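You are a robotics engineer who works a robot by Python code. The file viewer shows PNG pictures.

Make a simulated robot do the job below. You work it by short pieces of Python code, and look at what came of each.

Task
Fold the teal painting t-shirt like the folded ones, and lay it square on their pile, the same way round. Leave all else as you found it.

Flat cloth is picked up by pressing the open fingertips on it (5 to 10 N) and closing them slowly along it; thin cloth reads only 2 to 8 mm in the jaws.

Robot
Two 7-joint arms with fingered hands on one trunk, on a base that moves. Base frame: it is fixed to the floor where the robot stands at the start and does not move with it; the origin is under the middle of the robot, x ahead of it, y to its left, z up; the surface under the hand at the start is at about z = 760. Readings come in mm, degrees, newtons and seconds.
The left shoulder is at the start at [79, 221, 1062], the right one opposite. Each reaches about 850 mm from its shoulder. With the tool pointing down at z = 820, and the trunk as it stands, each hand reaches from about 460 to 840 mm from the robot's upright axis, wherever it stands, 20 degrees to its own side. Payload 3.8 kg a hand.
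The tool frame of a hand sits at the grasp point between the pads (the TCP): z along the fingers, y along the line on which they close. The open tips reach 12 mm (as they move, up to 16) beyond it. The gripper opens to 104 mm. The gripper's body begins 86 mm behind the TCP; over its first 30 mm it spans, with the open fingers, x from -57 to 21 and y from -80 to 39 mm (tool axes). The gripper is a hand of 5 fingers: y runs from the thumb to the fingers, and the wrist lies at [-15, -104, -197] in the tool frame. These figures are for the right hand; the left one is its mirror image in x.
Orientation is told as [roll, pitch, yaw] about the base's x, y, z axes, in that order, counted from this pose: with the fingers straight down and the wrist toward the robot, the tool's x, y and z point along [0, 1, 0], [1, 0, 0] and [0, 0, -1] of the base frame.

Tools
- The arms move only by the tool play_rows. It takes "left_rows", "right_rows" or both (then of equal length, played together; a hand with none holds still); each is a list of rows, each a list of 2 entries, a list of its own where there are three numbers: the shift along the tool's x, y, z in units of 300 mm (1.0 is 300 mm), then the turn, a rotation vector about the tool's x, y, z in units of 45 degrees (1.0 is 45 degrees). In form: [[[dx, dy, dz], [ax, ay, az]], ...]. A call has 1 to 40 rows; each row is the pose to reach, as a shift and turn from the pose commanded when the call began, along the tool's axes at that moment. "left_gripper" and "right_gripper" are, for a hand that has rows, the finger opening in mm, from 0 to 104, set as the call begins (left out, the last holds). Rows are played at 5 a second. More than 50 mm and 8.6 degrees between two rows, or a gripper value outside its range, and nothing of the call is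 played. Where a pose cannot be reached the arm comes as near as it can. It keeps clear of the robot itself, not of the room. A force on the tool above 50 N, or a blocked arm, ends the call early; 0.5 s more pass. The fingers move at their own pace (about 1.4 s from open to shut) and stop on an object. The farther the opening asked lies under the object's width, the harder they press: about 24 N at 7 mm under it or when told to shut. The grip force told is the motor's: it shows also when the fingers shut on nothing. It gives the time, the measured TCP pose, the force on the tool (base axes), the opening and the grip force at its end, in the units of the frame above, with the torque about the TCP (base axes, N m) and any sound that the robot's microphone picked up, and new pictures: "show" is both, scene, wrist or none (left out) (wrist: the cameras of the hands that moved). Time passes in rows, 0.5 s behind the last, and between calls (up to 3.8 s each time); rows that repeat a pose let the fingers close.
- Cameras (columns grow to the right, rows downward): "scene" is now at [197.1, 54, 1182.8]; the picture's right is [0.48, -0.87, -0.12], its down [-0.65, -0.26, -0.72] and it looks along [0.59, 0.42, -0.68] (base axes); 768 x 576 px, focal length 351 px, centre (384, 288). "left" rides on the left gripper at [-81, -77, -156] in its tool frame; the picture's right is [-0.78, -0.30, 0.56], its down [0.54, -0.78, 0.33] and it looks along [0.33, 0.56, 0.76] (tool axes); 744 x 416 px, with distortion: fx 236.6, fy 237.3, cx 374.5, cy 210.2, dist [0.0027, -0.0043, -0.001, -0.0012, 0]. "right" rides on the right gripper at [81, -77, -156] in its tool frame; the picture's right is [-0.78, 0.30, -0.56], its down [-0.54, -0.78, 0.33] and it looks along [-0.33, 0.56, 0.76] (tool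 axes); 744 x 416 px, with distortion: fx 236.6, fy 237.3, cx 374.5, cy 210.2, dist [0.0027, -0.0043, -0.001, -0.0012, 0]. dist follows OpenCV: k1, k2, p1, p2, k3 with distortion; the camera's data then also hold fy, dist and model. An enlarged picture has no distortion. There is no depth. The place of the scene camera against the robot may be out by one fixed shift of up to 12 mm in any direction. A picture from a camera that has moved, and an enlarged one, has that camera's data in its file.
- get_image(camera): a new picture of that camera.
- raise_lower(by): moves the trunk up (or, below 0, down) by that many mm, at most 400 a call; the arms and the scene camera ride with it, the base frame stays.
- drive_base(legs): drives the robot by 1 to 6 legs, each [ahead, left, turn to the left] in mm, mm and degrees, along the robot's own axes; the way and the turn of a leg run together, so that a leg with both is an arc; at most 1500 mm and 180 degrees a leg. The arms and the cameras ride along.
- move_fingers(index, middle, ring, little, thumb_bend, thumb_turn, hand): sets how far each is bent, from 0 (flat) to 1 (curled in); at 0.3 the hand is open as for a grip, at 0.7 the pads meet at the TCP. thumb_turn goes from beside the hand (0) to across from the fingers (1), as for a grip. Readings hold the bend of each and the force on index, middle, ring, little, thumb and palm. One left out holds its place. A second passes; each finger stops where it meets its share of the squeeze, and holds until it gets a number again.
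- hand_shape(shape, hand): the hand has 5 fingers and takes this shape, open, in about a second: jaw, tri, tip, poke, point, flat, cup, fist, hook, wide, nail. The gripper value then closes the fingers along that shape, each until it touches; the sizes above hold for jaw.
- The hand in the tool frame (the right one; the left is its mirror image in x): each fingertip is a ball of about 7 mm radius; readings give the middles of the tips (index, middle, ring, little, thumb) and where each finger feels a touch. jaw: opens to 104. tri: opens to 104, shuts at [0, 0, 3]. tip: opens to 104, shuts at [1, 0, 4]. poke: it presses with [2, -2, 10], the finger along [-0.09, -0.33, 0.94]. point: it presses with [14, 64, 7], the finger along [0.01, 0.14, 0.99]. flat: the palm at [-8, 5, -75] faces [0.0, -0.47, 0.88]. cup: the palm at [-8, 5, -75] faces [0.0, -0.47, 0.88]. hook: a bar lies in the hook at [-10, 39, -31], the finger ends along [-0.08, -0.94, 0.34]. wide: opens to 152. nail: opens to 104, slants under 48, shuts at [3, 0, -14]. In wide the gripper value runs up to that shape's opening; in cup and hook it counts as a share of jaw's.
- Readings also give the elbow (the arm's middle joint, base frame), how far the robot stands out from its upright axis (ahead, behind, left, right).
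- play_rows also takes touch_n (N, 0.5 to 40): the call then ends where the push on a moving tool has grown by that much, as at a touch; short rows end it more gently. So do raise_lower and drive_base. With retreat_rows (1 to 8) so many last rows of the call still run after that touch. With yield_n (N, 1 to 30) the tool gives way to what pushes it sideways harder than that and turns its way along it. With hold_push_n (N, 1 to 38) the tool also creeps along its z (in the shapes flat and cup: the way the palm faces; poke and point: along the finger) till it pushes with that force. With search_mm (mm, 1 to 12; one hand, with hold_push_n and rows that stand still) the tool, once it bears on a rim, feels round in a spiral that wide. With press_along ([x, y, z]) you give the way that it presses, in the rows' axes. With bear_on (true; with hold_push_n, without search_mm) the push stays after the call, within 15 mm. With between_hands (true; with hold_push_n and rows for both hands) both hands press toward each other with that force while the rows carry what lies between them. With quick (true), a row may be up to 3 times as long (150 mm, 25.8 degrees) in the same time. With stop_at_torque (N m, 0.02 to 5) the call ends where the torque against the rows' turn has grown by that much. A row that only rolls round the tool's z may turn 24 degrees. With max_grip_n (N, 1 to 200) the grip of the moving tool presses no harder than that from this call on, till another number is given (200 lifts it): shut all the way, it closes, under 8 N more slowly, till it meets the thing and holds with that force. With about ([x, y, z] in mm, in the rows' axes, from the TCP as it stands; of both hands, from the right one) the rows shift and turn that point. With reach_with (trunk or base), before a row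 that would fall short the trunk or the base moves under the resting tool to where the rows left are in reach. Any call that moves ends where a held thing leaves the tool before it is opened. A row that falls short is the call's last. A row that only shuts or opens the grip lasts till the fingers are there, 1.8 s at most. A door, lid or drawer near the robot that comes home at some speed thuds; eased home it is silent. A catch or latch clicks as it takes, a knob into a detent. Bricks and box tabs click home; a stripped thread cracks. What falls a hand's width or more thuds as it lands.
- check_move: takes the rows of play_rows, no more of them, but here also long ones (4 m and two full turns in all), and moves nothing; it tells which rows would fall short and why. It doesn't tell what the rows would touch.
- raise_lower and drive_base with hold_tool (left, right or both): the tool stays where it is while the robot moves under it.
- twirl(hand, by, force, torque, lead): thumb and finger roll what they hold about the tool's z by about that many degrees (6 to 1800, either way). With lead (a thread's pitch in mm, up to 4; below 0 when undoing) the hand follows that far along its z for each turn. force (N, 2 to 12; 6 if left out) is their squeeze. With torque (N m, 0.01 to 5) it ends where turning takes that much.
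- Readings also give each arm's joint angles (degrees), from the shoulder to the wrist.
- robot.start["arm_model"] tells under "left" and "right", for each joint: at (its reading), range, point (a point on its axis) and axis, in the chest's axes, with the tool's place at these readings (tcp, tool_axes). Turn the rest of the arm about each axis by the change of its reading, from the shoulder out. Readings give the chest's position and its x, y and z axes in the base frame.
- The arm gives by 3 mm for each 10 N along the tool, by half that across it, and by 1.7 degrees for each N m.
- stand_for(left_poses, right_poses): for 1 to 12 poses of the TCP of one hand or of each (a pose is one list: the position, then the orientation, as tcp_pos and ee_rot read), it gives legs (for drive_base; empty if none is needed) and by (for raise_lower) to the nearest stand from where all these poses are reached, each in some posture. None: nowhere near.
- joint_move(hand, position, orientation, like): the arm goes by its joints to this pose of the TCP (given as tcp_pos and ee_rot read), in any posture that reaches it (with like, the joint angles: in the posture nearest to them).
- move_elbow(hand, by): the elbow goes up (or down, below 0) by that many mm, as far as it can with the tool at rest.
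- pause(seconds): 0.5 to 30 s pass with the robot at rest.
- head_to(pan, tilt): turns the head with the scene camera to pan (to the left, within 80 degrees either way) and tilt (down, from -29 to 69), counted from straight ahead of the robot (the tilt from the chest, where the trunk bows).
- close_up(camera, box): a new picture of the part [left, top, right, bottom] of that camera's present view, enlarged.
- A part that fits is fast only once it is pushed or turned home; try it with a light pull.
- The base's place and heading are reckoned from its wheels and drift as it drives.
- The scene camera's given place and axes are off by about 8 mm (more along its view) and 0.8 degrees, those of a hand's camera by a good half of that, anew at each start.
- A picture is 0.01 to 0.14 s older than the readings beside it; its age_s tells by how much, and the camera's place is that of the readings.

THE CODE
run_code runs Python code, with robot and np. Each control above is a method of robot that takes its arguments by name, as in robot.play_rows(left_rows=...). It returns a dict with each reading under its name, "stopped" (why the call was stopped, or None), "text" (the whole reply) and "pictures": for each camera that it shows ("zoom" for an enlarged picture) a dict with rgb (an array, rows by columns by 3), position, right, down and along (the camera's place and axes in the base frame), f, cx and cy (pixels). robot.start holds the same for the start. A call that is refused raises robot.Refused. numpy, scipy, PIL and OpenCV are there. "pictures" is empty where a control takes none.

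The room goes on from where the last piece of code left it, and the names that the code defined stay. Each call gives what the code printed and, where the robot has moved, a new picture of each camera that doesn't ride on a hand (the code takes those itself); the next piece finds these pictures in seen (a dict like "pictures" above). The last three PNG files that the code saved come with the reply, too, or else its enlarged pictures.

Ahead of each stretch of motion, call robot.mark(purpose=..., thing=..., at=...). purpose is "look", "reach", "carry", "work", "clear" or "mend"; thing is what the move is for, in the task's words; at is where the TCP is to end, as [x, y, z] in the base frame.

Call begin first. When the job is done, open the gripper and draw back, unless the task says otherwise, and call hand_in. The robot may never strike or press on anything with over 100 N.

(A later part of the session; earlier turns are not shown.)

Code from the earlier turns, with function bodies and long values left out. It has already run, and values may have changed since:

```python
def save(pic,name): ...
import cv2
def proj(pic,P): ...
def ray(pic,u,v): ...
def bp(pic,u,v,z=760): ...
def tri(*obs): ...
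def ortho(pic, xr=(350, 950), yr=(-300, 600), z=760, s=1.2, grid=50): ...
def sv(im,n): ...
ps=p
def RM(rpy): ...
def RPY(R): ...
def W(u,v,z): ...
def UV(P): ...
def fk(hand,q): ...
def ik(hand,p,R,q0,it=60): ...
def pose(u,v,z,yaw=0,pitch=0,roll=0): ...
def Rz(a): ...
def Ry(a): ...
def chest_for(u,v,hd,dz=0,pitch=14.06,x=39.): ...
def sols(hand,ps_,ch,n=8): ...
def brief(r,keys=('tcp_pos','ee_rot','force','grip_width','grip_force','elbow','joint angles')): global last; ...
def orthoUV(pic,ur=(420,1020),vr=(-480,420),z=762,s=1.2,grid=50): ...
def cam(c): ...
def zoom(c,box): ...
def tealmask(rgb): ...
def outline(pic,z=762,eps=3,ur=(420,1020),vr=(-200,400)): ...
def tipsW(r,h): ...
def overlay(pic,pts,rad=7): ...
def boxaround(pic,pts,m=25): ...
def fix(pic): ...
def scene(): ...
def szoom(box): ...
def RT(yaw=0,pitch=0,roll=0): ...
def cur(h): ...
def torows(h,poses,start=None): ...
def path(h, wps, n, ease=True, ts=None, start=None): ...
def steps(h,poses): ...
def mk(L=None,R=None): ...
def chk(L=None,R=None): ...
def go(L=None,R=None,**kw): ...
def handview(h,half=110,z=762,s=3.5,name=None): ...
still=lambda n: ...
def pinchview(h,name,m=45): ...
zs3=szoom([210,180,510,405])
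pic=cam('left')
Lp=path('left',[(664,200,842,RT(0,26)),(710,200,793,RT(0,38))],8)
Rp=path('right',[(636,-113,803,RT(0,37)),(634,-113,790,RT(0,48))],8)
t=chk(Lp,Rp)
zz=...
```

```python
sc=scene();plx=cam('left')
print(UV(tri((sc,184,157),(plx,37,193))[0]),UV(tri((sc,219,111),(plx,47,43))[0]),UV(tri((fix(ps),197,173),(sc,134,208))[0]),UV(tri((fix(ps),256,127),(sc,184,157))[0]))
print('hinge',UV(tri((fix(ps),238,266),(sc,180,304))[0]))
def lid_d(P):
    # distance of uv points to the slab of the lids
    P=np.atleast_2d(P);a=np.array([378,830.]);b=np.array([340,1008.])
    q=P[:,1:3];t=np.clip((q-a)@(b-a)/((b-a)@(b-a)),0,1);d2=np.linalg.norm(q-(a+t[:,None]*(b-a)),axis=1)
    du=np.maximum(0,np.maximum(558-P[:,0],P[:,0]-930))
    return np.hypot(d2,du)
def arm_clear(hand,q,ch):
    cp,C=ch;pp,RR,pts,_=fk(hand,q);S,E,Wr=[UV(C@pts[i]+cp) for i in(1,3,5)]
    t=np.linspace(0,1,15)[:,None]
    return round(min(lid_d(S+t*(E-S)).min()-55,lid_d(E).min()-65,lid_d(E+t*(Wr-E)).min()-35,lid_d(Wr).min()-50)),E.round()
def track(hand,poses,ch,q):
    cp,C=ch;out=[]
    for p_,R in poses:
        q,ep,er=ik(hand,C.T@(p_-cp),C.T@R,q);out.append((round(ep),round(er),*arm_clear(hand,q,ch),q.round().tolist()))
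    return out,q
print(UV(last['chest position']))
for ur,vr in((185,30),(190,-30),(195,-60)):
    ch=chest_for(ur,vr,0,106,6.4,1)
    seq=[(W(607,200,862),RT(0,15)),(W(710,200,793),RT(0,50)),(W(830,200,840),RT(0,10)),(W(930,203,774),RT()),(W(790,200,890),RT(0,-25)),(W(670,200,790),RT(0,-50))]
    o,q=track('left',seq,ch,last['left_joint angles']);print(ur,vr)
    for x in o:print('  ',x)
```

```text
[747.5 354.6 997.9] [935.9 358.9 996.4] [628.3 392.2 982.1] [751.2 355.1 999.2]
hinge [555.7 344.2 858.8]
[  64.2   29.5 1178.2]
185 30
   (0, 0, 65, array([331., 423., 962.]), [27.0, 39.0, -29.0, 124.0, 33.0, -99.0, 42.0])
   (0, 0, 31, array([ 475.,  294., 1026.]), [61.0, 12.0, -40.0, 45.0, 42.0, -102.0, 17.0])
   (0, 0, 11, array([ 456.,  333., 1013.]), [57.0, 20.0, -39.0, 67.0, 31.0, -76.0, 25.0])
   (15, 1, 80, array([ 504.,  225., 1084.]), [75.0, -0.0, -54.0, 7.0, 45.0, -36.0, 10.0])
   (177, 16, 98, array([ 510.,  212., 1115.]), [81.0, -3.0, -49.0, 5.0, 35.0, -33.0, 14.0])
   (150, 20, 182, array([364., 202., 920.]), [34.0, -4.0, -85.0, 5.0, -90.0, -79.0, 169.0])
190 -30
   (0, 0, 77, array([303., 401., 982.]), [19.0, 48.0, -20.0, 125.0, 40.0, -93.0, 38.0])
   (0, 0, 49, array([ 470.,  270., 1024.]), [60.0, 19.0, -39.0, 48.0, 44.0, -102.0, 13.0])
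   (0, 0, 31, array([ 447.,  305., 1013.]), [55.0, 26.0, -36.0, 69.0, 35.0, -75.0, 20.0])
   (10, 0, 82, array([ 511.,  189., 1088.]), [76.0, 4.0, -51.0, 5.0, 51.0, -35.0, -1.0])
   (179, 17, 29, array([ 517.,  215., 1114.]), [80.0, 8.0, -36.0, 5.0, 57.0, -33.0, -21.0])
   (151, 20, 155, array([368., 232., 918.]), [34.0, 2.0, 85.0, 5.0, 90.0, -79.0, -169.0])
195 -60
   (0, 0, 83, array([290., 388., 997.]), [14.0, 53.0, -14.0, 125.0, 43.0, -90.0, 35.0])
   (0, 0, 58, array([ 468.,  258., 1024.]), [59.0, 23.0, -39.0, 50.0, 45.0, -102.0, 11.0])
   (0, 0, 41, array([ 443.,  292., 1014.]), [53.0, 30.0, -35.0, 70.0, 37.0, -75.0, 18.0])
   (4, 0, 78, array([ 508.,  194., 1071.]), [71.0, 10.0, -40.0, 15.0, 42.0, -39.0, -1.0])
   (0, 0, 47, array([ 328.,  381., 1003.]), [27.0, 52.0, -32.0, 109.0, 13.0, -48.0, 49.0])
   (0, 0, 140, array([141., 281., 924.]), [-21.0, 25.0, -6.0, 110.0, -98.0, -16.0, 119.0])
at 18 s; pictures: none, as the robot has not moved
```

```python
print('stool foot',UV(bp(sc,565,535,0)),UV(bp(sc,690,530,450)))
r=robot.drive_base(legs=[[150,-78,0]],hold_tool='both');brief(r);print(r['robot x, y, heading'],UV(r['chest position']),r['stands out'])
zz=szoom([180,200,600,515]);save(zz,'b.png');sv(orthoUV(zz,vr=(-220,400),s=1.5,z=762),'c.png')
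Lp=path('left',[(664,200,842,RT(0,30)),(712,200,795,RT(0,48))],8)
Rp=path('right',[(637,-113,804,RT(0,40)),(637,-113,793,RT(0,55))],8)
t=chk(Lp,Rp)
```

```text
stool foot [ 355.6 -524.1    0. ] [ 313.5 -583.9  450. ]
t 22.2 stopped None
left uv [606.8 199.8 862.6] {'ee_rot': [-0.2, 15.5, 15.9], 'force': [-0.1, -0.9, -0.1], 'grip_width': 0.0, 'grip_force': 15.0, 'joint angles': [12.9, 52.6, -14.7, 129.2, 42.7, -91.1, 38.0]} elbow uv [300.5 402.8 994.8]
right uv [ 630.8 -113.6  807.5] {'ee_rot': [-0.1, 25.7, 16.0], 'force': [0.2, -0.6, 0.4], 'grip_width': 0.2, 'grip_force': 15.4, 'joint angles': [28.8, 15.2, -35.2, 106.8, 19.4, -106.4, 39.6]} elbow uv [ 382.8 -327.5  919.3]
[216.4, 16.7, 16.5] [ 214.   -45.5 1177.8] [496.0, 388.0, 529.0, 349.0]
L steps (np.float64(19.1), np.float64(5.0))
R steps (np.float64(3.1), np.float64(4.5))
every row is in reach
left fingertips at the last pose, as now bent (base frame): [[628.0, 378.0, 792.0], [623.0, 400.0, 791.0], [619.0, 415.0, 794.0], [625.0, 434.0, 802.0], [619.0, 386.0, 799.0]]
right fingertips at the last pose, as now bent (base frame): [[643.0, 71.0, 788.0], [646.0, 58.0, 789.0], [651.0, 43.0, 794.0], [666.0, 31.0, 800.0], [635.0, 64.0, 801.0]]
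at 22 s; pictures: scene, b.png, c.png
```

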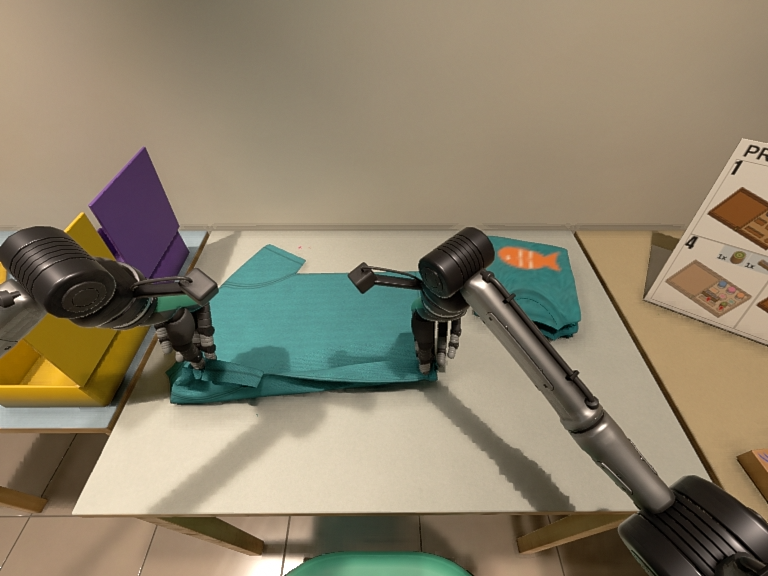

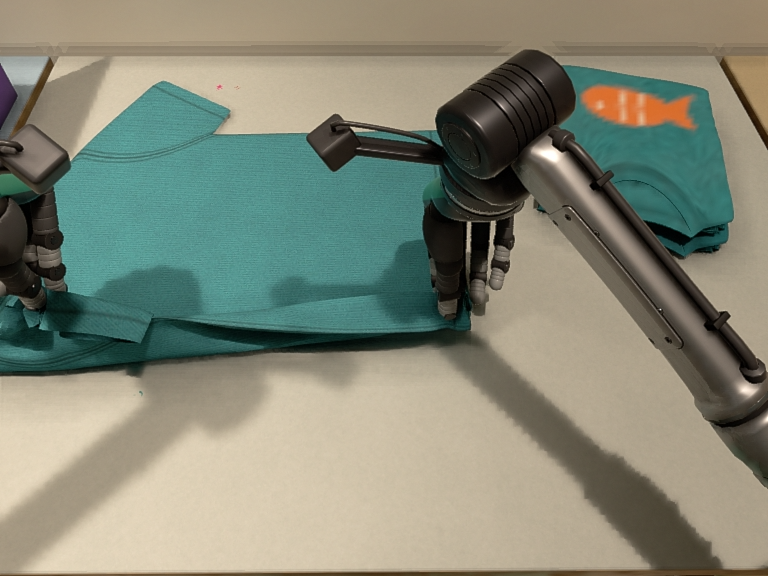

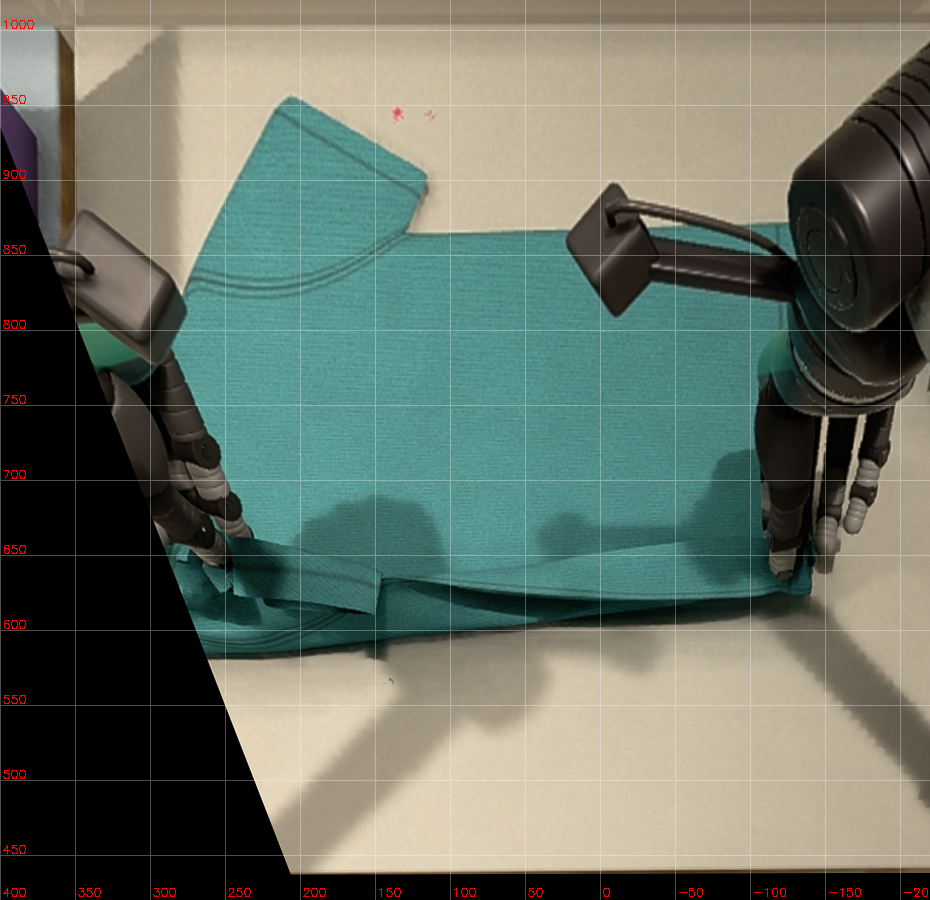

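```python
Lp=path('left',[(670,200,842,RT(0,30)),(722,200,797,RT(0,48))],8)
Rp=path('right',[(640,-113,804,RT(0,40)),(643,-113,793,RT(0,55))],8)
t=chk(Lp,Rp)
def sview(a='a.png',b='b.png',z=765,box=(130,200,550,515),vr=(-220,400),ur=(500,1000)):
    zz=szoom(box);save(zz,a);sv(orthoUV(zz,ur=ur,vr=vr,s=1.7,z=z),b);return zz
if 'every row' in t:
    r=go(Lp,Rp)
    zz=sview();save(cam('left'),'c.png')
```

```text
L steps (np.float64(20.8), np.float64(5.0))
R steps (np.float64(3.2), np.float64(4.5))
every row is in reach
left fingertips at the last pose, as now bent (base frame): [[638.0, 380.0, 794.0], [632.0, 403.0, 793.0], [629.0, 418.0, 796.0], [634.0, 436.0, 804.0], [629.0, 389.0, 801.0]]
right fingertips at the last pose, as now bent (base frame): [[649.0, 72.0, 788.0], [652.0, 60.0, 789.0], [656.0, 44.0, 794.0], [672.0, 32.0, 800.0], [641.0, 66.0, 801.0]]
t 24.5 stopped None
left uv [720.4 200.9 796.2] {'ee_rot': [-0.3, 48.0, 15.8], 'force': [0.6, -0.3, -0.5], 'grip_width': 0.0, 'grip_force': 14.6, 'joint angles': [55.2, 24.0, -36.9, 58.2, 44.8, -103.8, 14.7]} elbow uv [ 475.4  278.8 1010.2]
right uv [ 641.9 -114.   793.4] {'ee_rot': [-0.3, 54.9, 16.1], 'force': [-0.6, 0.7, 0.1], 'grip_width': 0.2, 'grip_force': 15.2, 'joint angles': [49.4, 11.8, -44.3, 70.9, 46.9, -111.6, 38.4]} elbow uv [ 468.1 -304.4  974.9]
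at 25 s; pictures: scene, a.png, b.png, c.png
```

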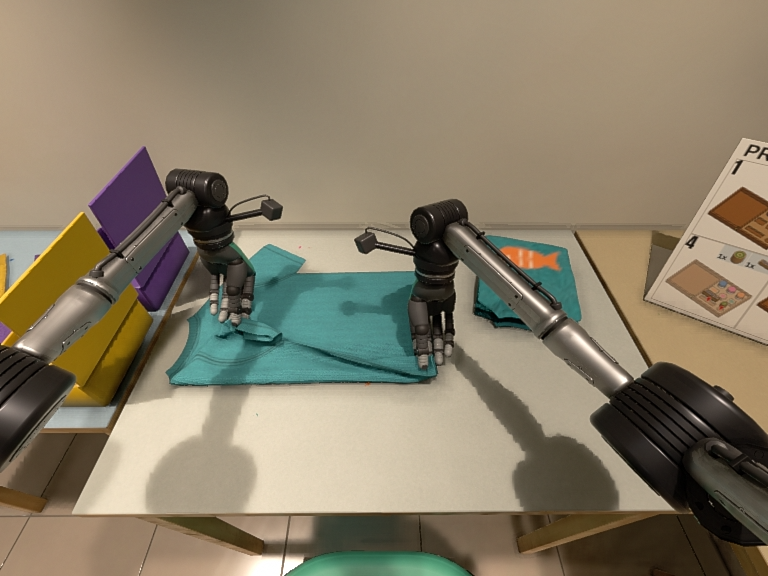

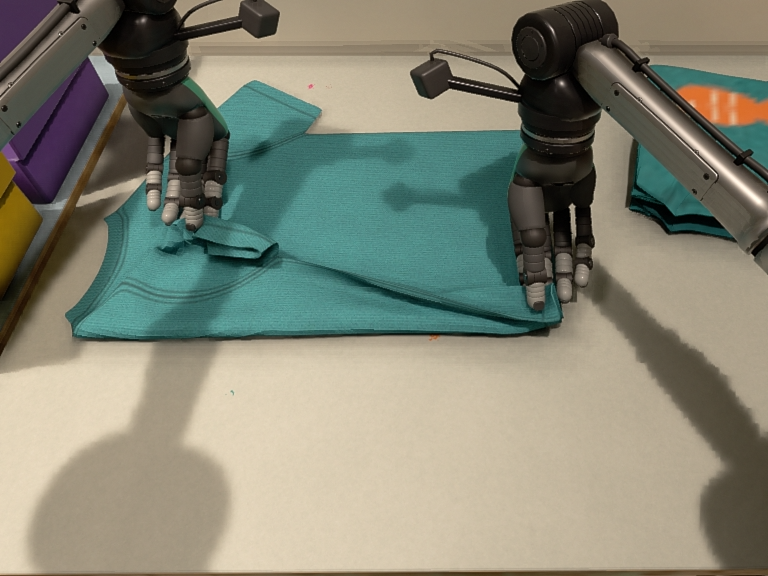

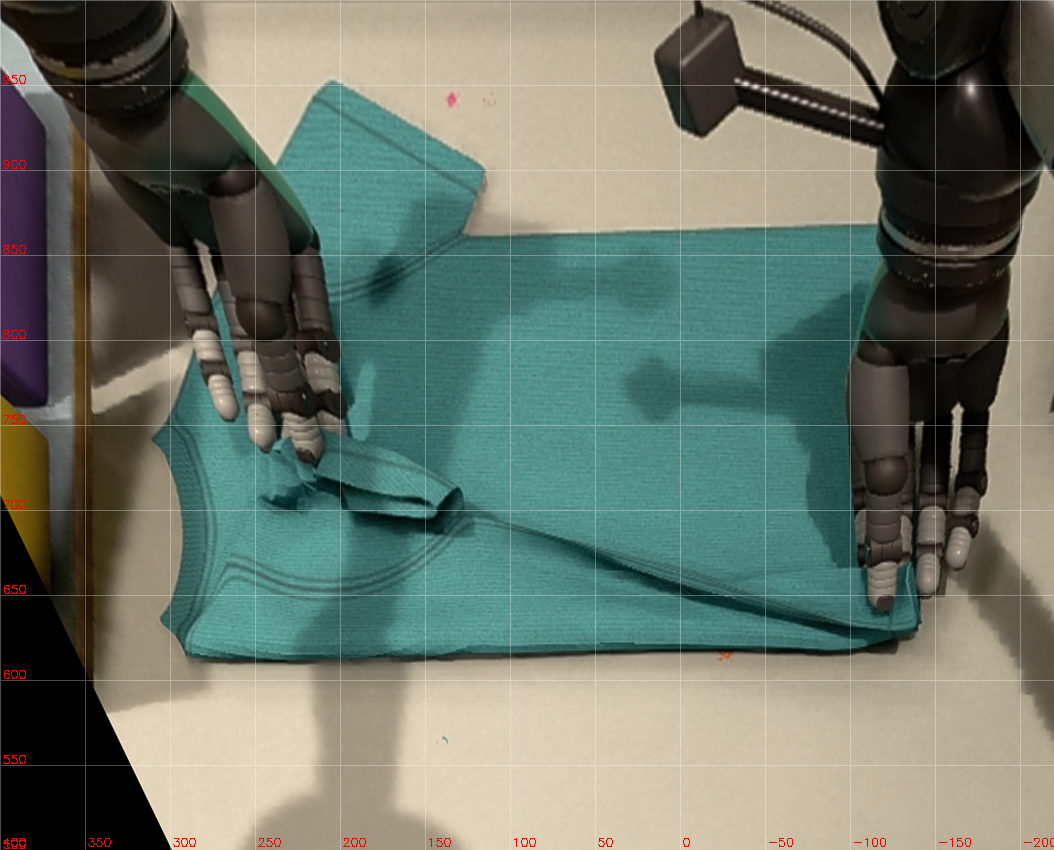

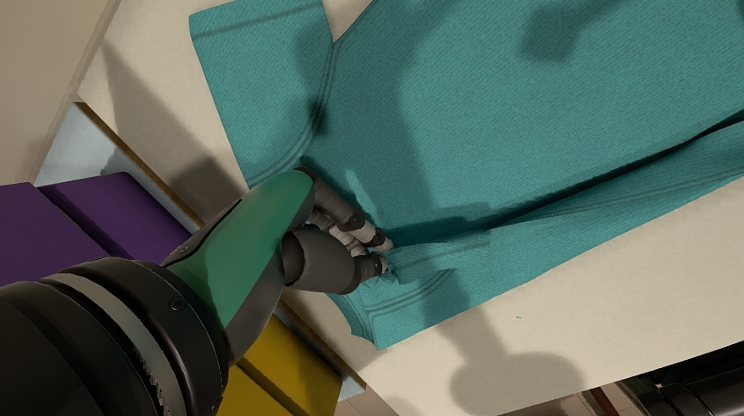

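```python
Lp=path('left',[(703,200,788,RT(0,48))],3);Rp=path('right',[(642,-113,790,RT(0,55))],3)
r=go(Lp,Rp)
robot.mark(purpose='clear',thing='teal t-shirt, near side',at=list(W(760,200,845)))
Lp=path('left',[(708,200,797,RT(0,46)),(760,200,845,RT(0,22))],8,ts=[0,0.35,1]);Rp=path('right',[(648,-113,799,RT(0,53)),(705,-113,845,RT(0,25))],8,ts=[0,0.35,1])
t=chk(Lp,Rp)
if 'every row' in t:
    r=go(Lp,Rp,left_gripper=34,right_gripper=34)
    zz=sview();save(cam('right'),'c.png')
```

```text
t 25.6 stopped None
left uv [701.3 199.8 789.4] {'ee_rot': [0.6, 47.7, 16.9], 'force': [0.0, 0.0, -0.3], 'grip_width': 0.0, 'grip_force': 14.9, 'joint angles': [50.8, 26.3, -36.2, 65.1, 45.0, -104.5, 17.7]} elbow uv [459.  290.9 997.1]
right uv [ 643.4 -110.5  789.4] {'ee_rot': [0.5, 55.2, 16.4], 'force': [0.0, -0.6, -0.2], 'grip_width': 0.2, 'grip_force': 15.1, 'joint angles': [51.1, 13.0, -47.5, 69.6, 50.8, -109.4, 39.7]} elbow uv [ 470.3 -310.4  982.5]
L steps (np.float64(17.3), np.float64(6.1))
R steps (np.float64(18.0), np.float64(7.1))
every row is in reach
left fingertips at the last pose, as now bent (base frame): [[679.0, 393.0, 840.0], [674.0, 414.0, 840.0], [669.0, 429.0, 843.0], [670.0, 446.0, 855.0], [668.0, 401.0, 844.0]]
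right fingertips at the last pose, as now bent (base frame): [[710.0, 89.0, 841.0], [713.0, 76.0, 842.0], [716.0, 60.0, 846.0], [728.0, 47.0, 857.0], [698.0, 81.0, 848.0]]
t 28.5 stopped None
left uv [762.7 197.3 842.8] {'ee_rot': [-0.2, 22.2, 16.3], 'force': [0.4, 0.6, -0.5], 'grip_width': 33.6, 'grip_force': 0.0, 'joint angles': [46.9, 32.5, -31.4, 84.2, 39.9, -92.2, 22.5]} elbow uv [438.  322.4 996.9]
right uv [ 705.9 -113.9  848.1] {'ee_rot': [-0.4, 24.9, 16.1], 'force': [-0.1, 0.5, 0.0], 'grip_width': 33.4, 'grip_force': 0.0, 'joint angles': [53.7, 23.1, -51.5, 92.3, 40.9, -98.2, 47.9]} elbow uv [ 469.4 -361.9  999.2]
at 29 s; pictures: scene, a.png, b.png, c.png
```

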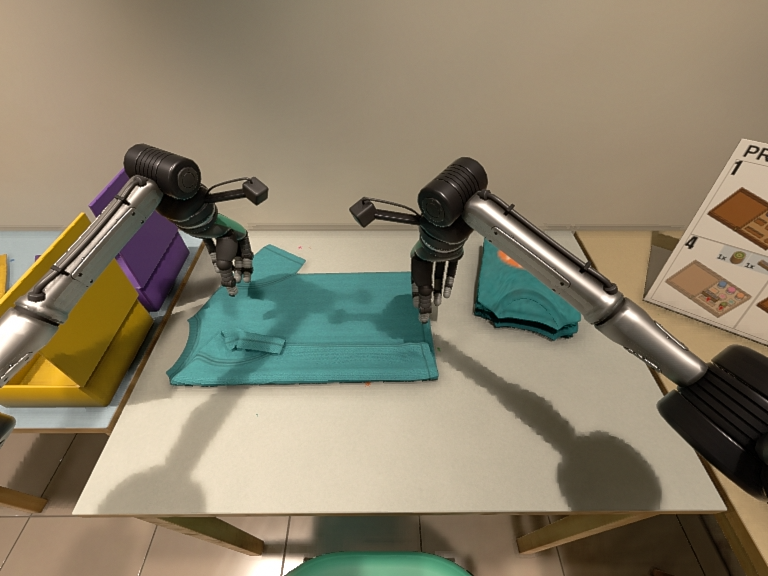

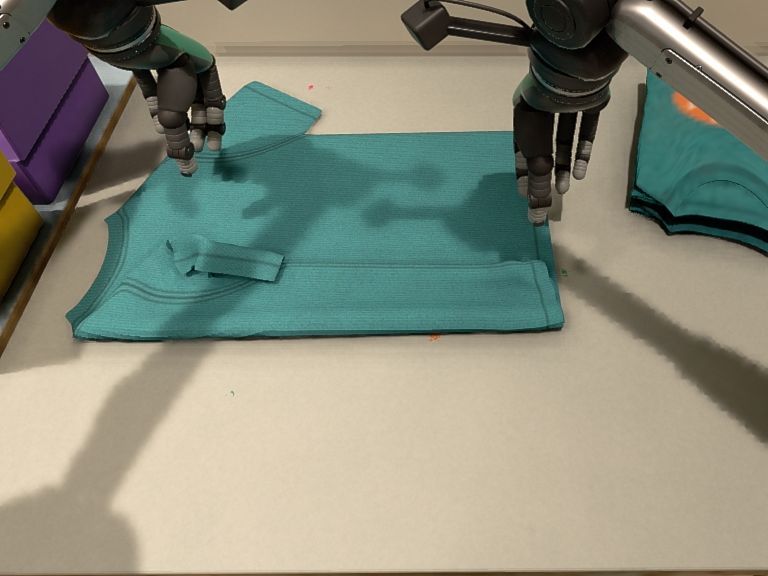

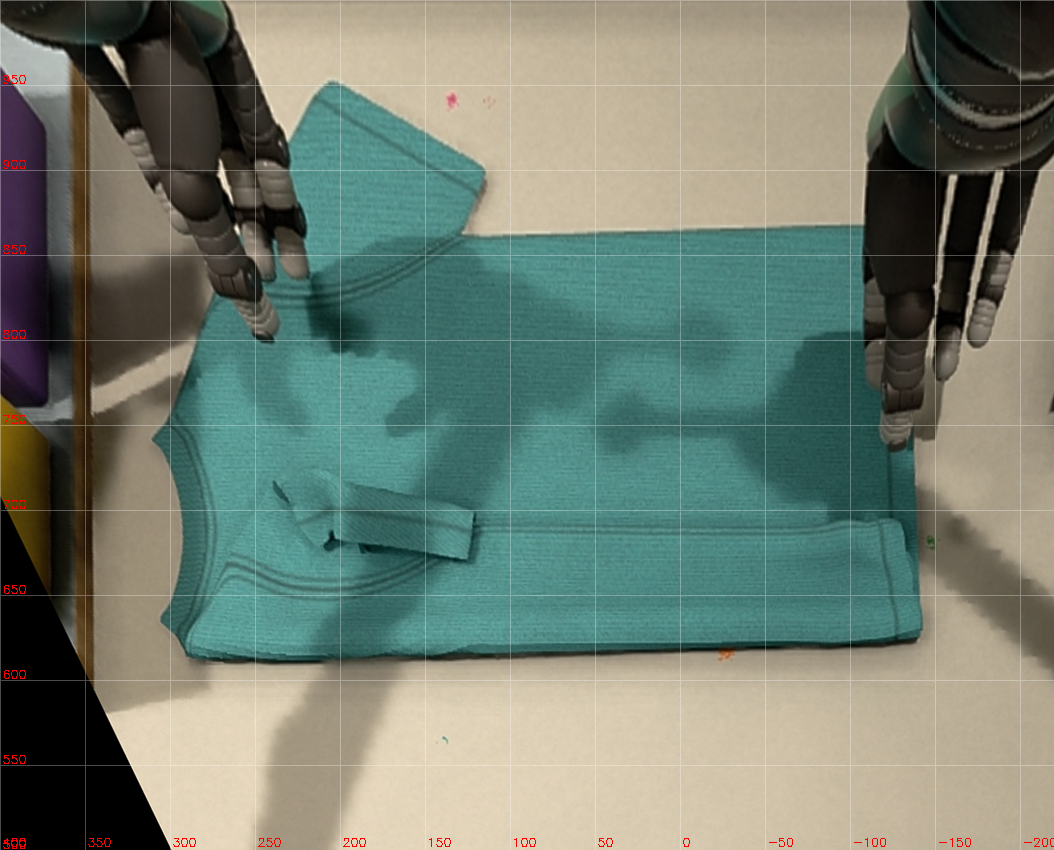

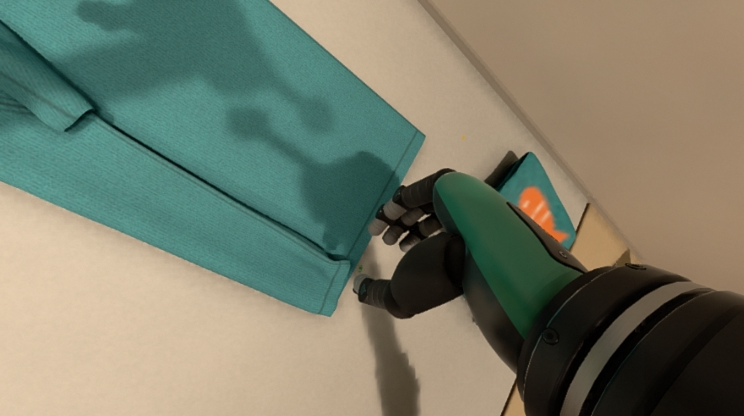

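```python
z1=szoom([205,310,305,385]);save(z1,'a.png')
pic=cam('left');z2=zoom('left',boxaround(pic,[W(660,270,765),W(740,270,765),W(660,100,765),W(740,100,765)],10));save(z2,'b.png')
pic=cam('right');z3=zoom('right',boxaround(pic,[W(660,270,765),W(740,270,765),W(660,100,765),W(740,100,765)],10));save(z3,'c.png')
```

```text
at 29 s; pictures: a.png, b.png, c.png
```

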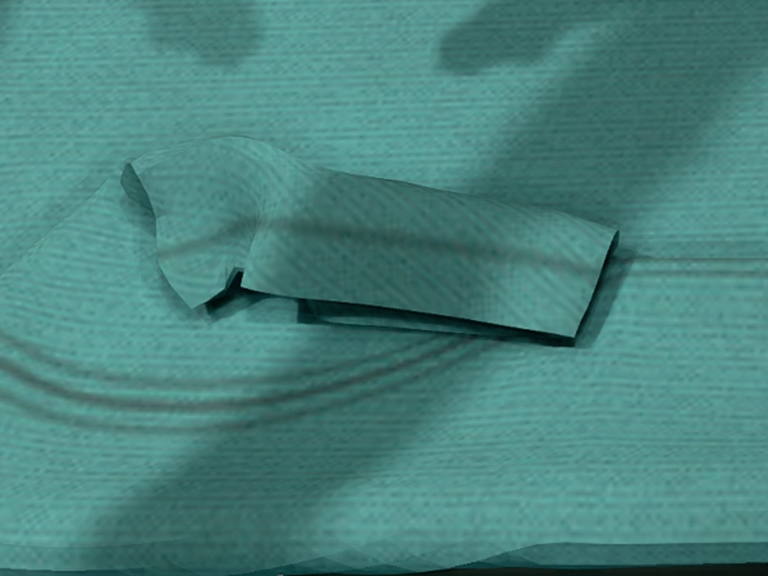

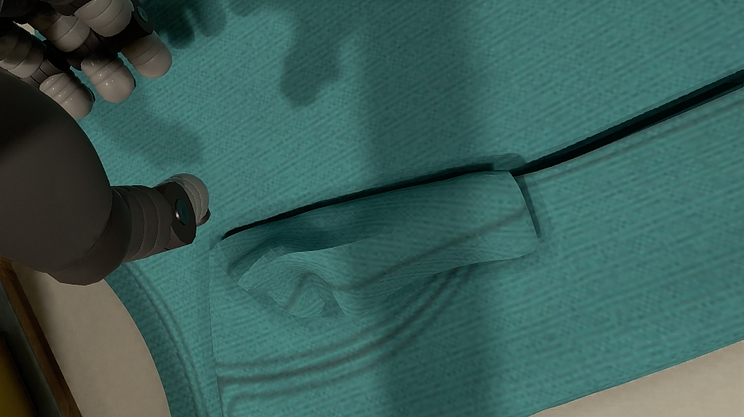

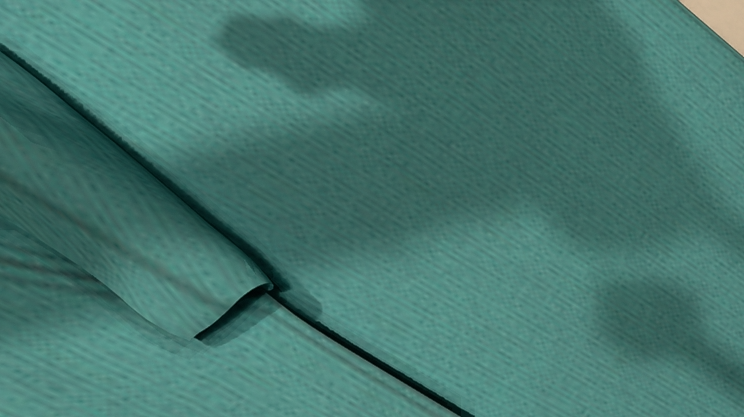

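```python
for k,(a,b) in {'tail corner':((575,337),(540,237)),'tail root':((618,232),(512,172)),'left root':((128,163),(222,243))}.items():
    P,e=tri((z1,*a),(z2,*b));print(k,UV(P),e)
for k,(a,b) in {'tail corner':((575,337),(196,339)),'tail root':((618,232),(270,287))}.items():
    P,e=tri((z1,*a),(z3,*b));print(k,UV(P),e)
P,e=tri((z2,540,237),(z3,196,339));print(UV(P),e)
P,e=tri((z2,512,172),(z3,270,287));print(UV(P),e)
def edges(pic,z,vs,ur=(520,1000),vr=(-200,400)):
    im=orthoUV(pic,ur,vr,z,2,0);m=cv2.morphologyEx(tealmask(im),cv2.MORPH_OPEN,np.ones((3,3)))
    for v in vs:
        j=int((vr[1]-v)*2);ii=np.where(m[:,j])[0]
        if len(ii): print('v',v,'near',ur[1]-ii.max()/2,'far',ur[1]-ii.min()/2)
edges(zz,762,[280,240,200,150,100,50,0,-50,-100,-130])
print('L');edges(cam('left'),762,[280,240,200,150,100,50,0,-50,-100,-130])
print('R');edges(cam('right'),762,[280,240,200,150,100,50,0,-50,-100,-130])
print(outline(zz).tolist())
```

```text
tail corner [668.  123.2 770.2] [0.2796579112733653, 0.2796579112733694]
tail root [692.2 118.1 774.7] [0.4498310177839371, 0.44983101778396195]
left root [712.7 233.2 771.2] [2.350232955621834, 2.35023295562199]
tail corner [666.5 120.7 769.8] [2.90234776378728, 2.902347763787103]
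tail root [691.  114.8 773.6] [3.2950988791039664, 3.295098879103875]
[664.6 123.3 760. ] [0.12672096150243958, 0.12672096150225126]
[689.2 118.5 761.2] [0.4281356892695436, 0.42813568926966855]
v 280 near 614.0 far 1000.0
v 240 near 613.5 far 861.5
v 200 near 614.5 far 953.0
v 150 near 616.0 far 924.5
v 100 near 617.5 far 864.0
v 50 near 619.0 far 865.5
v 0 near 620.5 far 866.5
v -50 near 621.5 far 868.0
v -100 near 623.0 far 869.5
v -130 near 625.5 far 737.0
L
v 280 near 610.0 far 914.5
v 240 near 610.5 far 903.5
v 200 near 611.5 far 947.5
v 150 near 613.0 far 919.0
v 100 near 614.5 far 863.5
v 50 near 617.5 far 865.5
v 0 near 618.5 far 867.5
v -50 near 689.0 far 865.5
v -100 near 759.5 far 806.0
R
v 200 near 720.5 far 723.0
v 150 near 644.5 far 778.0
v 100 near 615.0 far 837.5
v 50 near 617.0 far 863.5
v 0 near 617.5 far 865.0
v -50 near 619.0 far 866.5
v -100 near 619.5 far 868.0
v -130 near 621.5 far 869.0
[[950.5, 213.0], [917.5, 233.0], [841.0, 220.5], [841.0, 233.0], [862.0, 241.5], [840.5, 240.5], [836.5, 248.0], [814.0, 237.5], [802.5, 242.5], [804.5, 251.5], [827.5, 267.5], [829.0, 276.0], [756.0, 302.0], [744.5, 311.5], [719.0, 298.5], [686.0, 293.5], [657.5, 297.5], [636.5, 307.0], [616.0, 291.0], [613.0, 217.5], [623.0, -104.0], [627.5, -140.5], [744.5, -136.5], [737.5, -131.0], [737.5, -122.5], [750.0, -117.0], [770.5, -118.5], [780.0, -109.0], [869.5, -108.0], [864.0, 128.0], [905.0, 118.0], [955.0, 206.5]]
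at 29 s; pictures: none, as the robot has not moved
```

```python
robot.mark(purpose='mend',thing='near sleeve cuff of the teal t-shirt',at=list(W(815,196,797)))
L1=path('left',[(700,200,828,RT(0,-5)),(678,200,787,RT(0,-20))],7)
L2=path('left',[(740,199,786.5,RT(0,-20)),(790,197,789,RT(0,-20)),(830,195,803,RT(-8,-14))],10,start=L1[-1])
Lp=L1+L2
Rp=path('right',[(790,-113,835,RT(0,10)),(844,-113,797,RT())],17)
t=chk(Lp,Rp)
if 'every row' in t:
    r=go(Lp,Rp,right_gripper=30)
    zz=sview();z1=szoom([205,280,325,370]);save(z1,'c.png')
```

```text
L steps (np.float64(20.6), np.float64(7.5))
R steps (np.float64(10.6), np.float64(1.9))
every row is in reach
left fingertips at the last pose, as now bent (base frame): [[767.0, 417.0, 806.0], [765.0, 434.0, 807.0], [763.0, 450.0, 811.0], [759.0, 465.0, 823.0], [719.0, 416.0, 796.0]]
right fingertips at the last pose, as now bent (base frame): [[863.0, 139.0, 792.0], [867.0, 122.0, 792.0], [873.0, 106.0, 795.0], [878.0, 92.0, 807.0], [817.0, 119.0, 793.0]]
t 32.4 stopped None
left uv [828.6 195.3 803. ] {'ee_rot': [0.0, -13.9, 8.0], 'force': [0.4, -0.4, 0.1], 'grip_width': 33.6, 'grip_force': 0.2, 'joint angles': [33.2, 41.1, -35.2, 90.1, 28.0, -43.9, 25.7]} elbow uv [377.8 355.7 979.1]
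right uv [ 843.6 -113.6  795.3] {'ee_rot': [0.0, -0.1, 16.1], 'force': [-0.2, 0.0, -1.0], 'grip_width': 30.9, 'grip_force': 0.0, 'joint angles': [55.2, 17.8, -56.5, 72.4, 21.5, -65.7, 47.1]} elbow uv [ 477.1 -332.8  997.4]
at 32 s; pictures: scene, a.png, b.png, c.png
```

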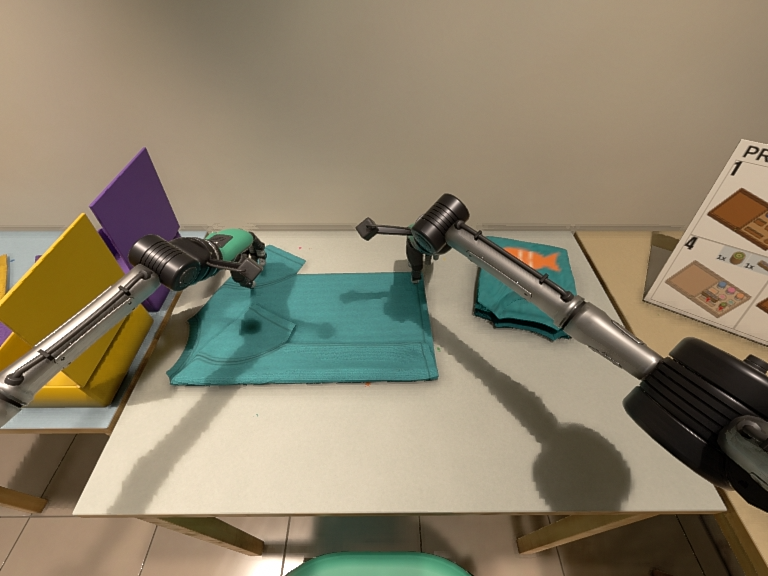

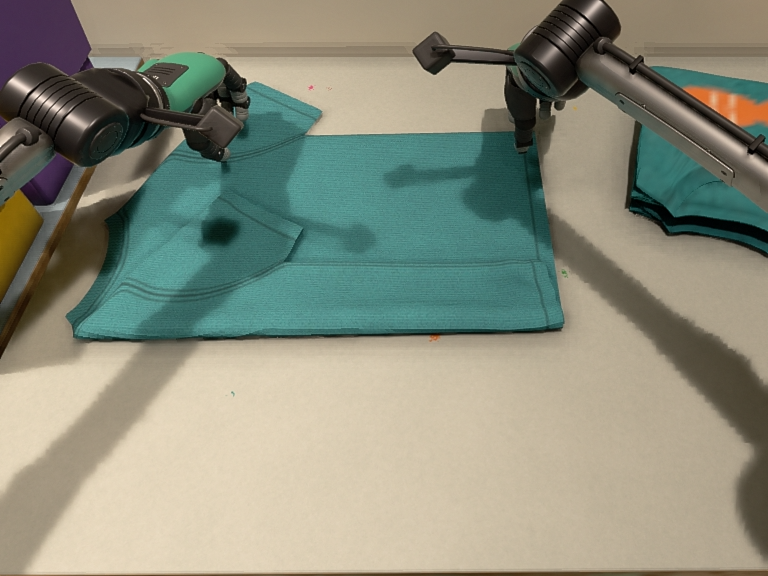

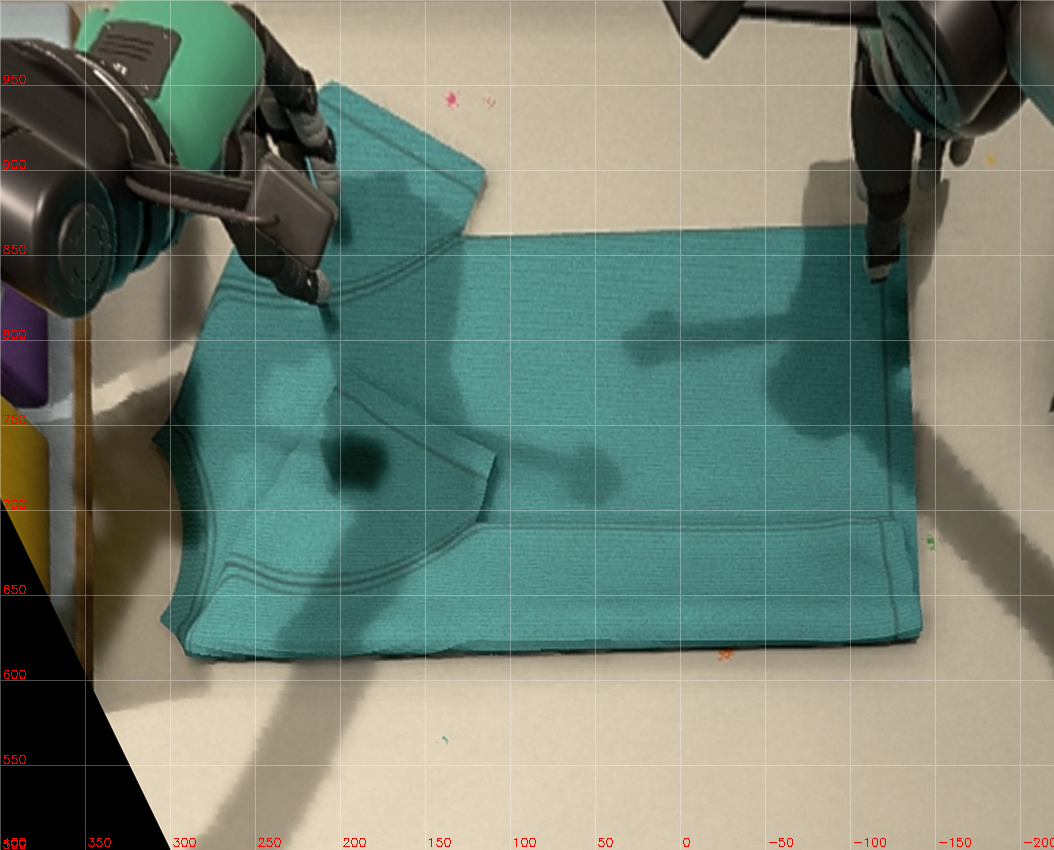

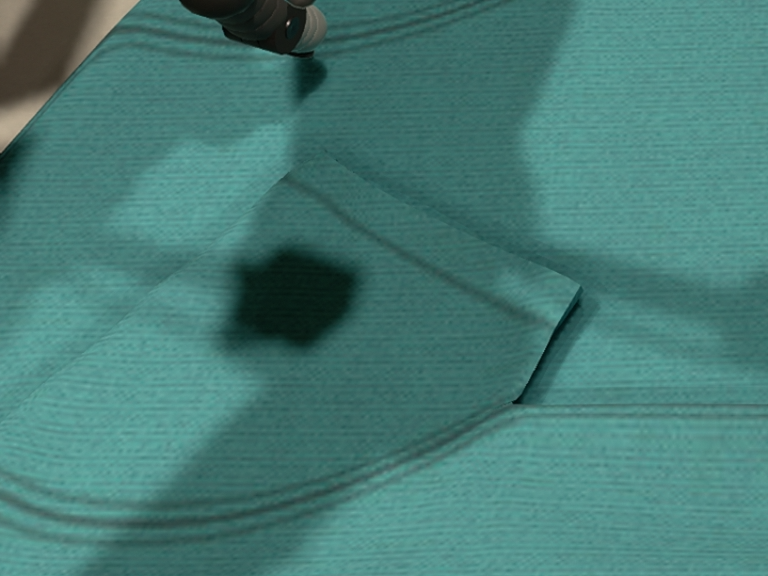

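```python
robot.mark(purpose='reach',thing='teal t-shirt, far sleeve and hem corner',at=list(W(914,187,774)))
Lp=path('left',[(914,187,793,RT(-25,0))],5)
t=chk(Lp)
if 'every row' in t:
    r=go(Lp,left_gripper=30)
    zl=handview('left',name='a.png');zr_=handview('right',name='b.png')
```

```text
L steps (np.float64(21.4), np.float64(5.4))
every row is in reach
left fingertips at the last pose, as now bent (base frame): [[849.0, 426.0, 791.0], [852.0, 443.0, 792.0], [856.0, 458.0, 795.0], [860.0, 474.0, 807.0], [802.0, 439.0, 792.0]]
t 33.9 stopped None
left uv [914.8 185.3 794. ] {'ee_rot': [-0.2, -0.2, -8.8], 'force': [0.6, 1.1, -0.1], 'grip_width': 29.5, 'grip_force': 0.1, 'joint angles': [64.1, 20.6, -43.0, 38.2, 60.4, -50.0, -24.3]} elbow uv [ 499.2  261.  1041.3]
right uv [ 843.5 -113.4  795.2] {'ee_rot': [0.0, -0.1, 16.1], 'force': [0.8, 0.0, 0.9], 'grip_width': 30.9, 'grip_force': 0.0, 'joint angles': [55.1, 17.7, -56.5, 72.3, 21.4, -65.6, 47.1]} elbow uv [ 478.8 -329.9  995.3]
at 34 s; pictures: scene, a.png, b.png
```

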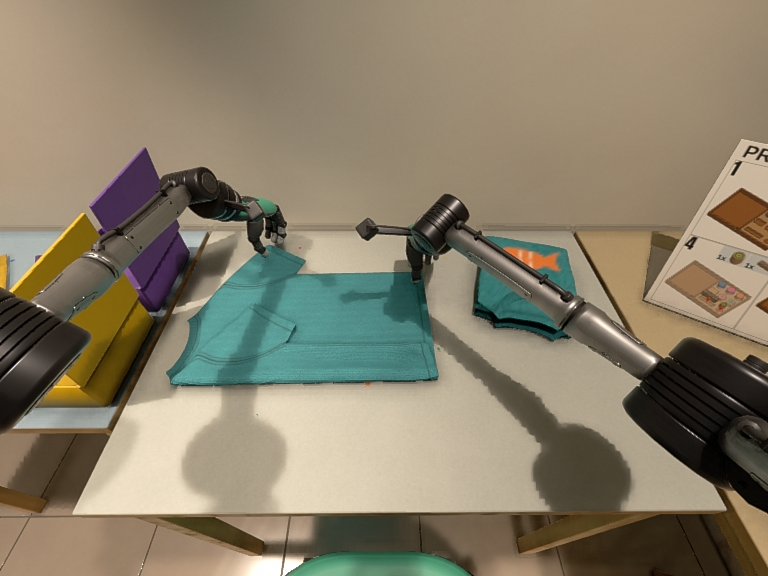

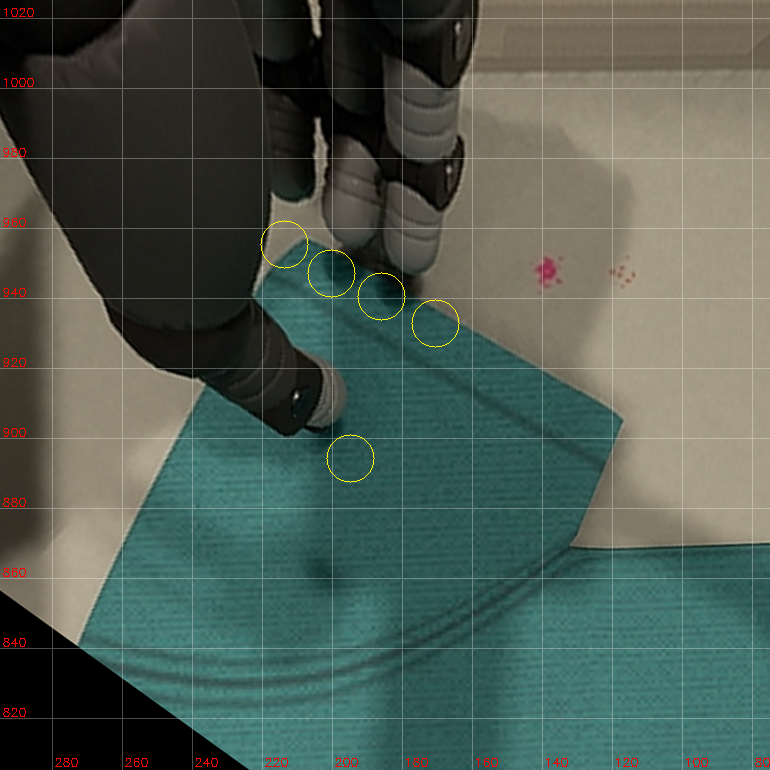

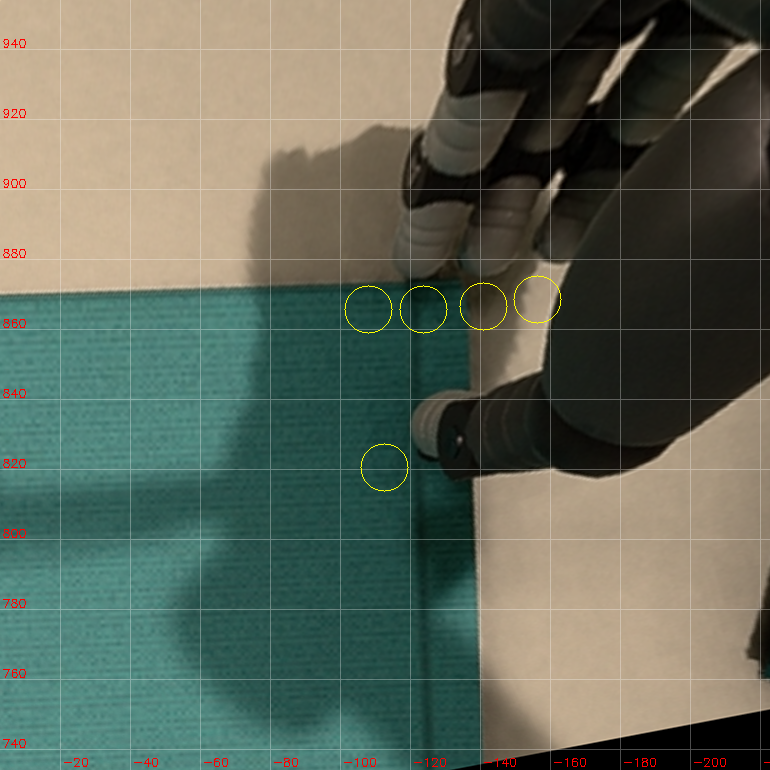

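```python
Lp=path('left',[(914,185,781,RT(-25))],2,ease=False);Rp=path('right',[(845,-113,781,RT())],2,ease=False)
Lp+= [Lp[-1]]*4;Rp+=[Rp[-1]]*4
r=go(Lp,Rp,hold_push_n=7)
if min(r['left_force'][2],r['right_force'][2])>4:
    r=robot.play_rows(left_rows=still(6),right_rows=still(6),left_gripper=0,right_gripper=0,hold_push_n=6,max_grip_n=7);brief(r)
    pinchview('left','a.png');pinchview('right','b.png')
    zz=szoom((130,200,550,515));sv(orthoUV(zz,ur=(500,1000),vr=(-220,400),s=1.7,z=762),'c.png');edges(zz,762,[280,240,200,150,100,50,0,-50,-100,-130])
```

```text
t 35.6 stopped None
left uv [913.6 185.6 773.3] {'ee_rot': [0.3, -0.2, -8.8], 'force': [-0.5, -0.3, 6.3], 'grip_width': 29.9, 'grip_force': 0.0, 'joint angles': [64.0, 18.1, -42.5, 32.7, 60.9, -46.7, -27.9]} elbow uv [ 502.7  248.  1040.1]
right uv [ 844.2 -111.   772.6] {'ee_rot': [0.1, -0.2, 16.1], 'force': [-0.5, -0.1, 7.6], 'grip_width': 28.4, 'grip_force': 0.0, 'joint angles': [54.2, 16.2, -57.0, 68.3, 20.2, -62.1, 47.1]} elbow uv [ 475.2 -322.9  993.5]
t 37.3 stopped None
left uv [915.  185.3 775. ] {'ee_rot': [0.4, -0.2, -8.8], 'force': [2.1, -1.1, 5.9], 'grip_width': 0.2, 'grip_force': 6.5, 'joint angles': [64.0, 18.2, -42.5, 32.9, 60.8, -46.8, -27.7]} elbow uv [ 502.7  248.  1040.1]
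right uv [ 844.3 -111.7  774.5] {'ee_rot': [0.2, -0.2, 16.3], 'force': [-0.1, -0.4, 6.2], 'grip_width': 0.0, 'grip_force': 6.8, 'joint angles': [54.1, 16.3, -56.9, 68.7, 20.2, -62.3, 47.2]} elbow uv [ 476.2 -325.2  991.6]
v 280 near 626.5 far 816.5
v 240 near 625.5 far 906.0
v 200 near 625.5 far 908.0
v 150 near 626.0 far 919.0
v 100 near 626.0 far 875.5
v 50 near 627.0 far 874.0
v 0 near 628.0 far 872.0
v -50 near 629.5 far 867.5
v -100 near 631.0 far 850.0
v -130 near 634.0 far 925.5
at 37 s; pictures: scene, a.png, b.png, c.png
```

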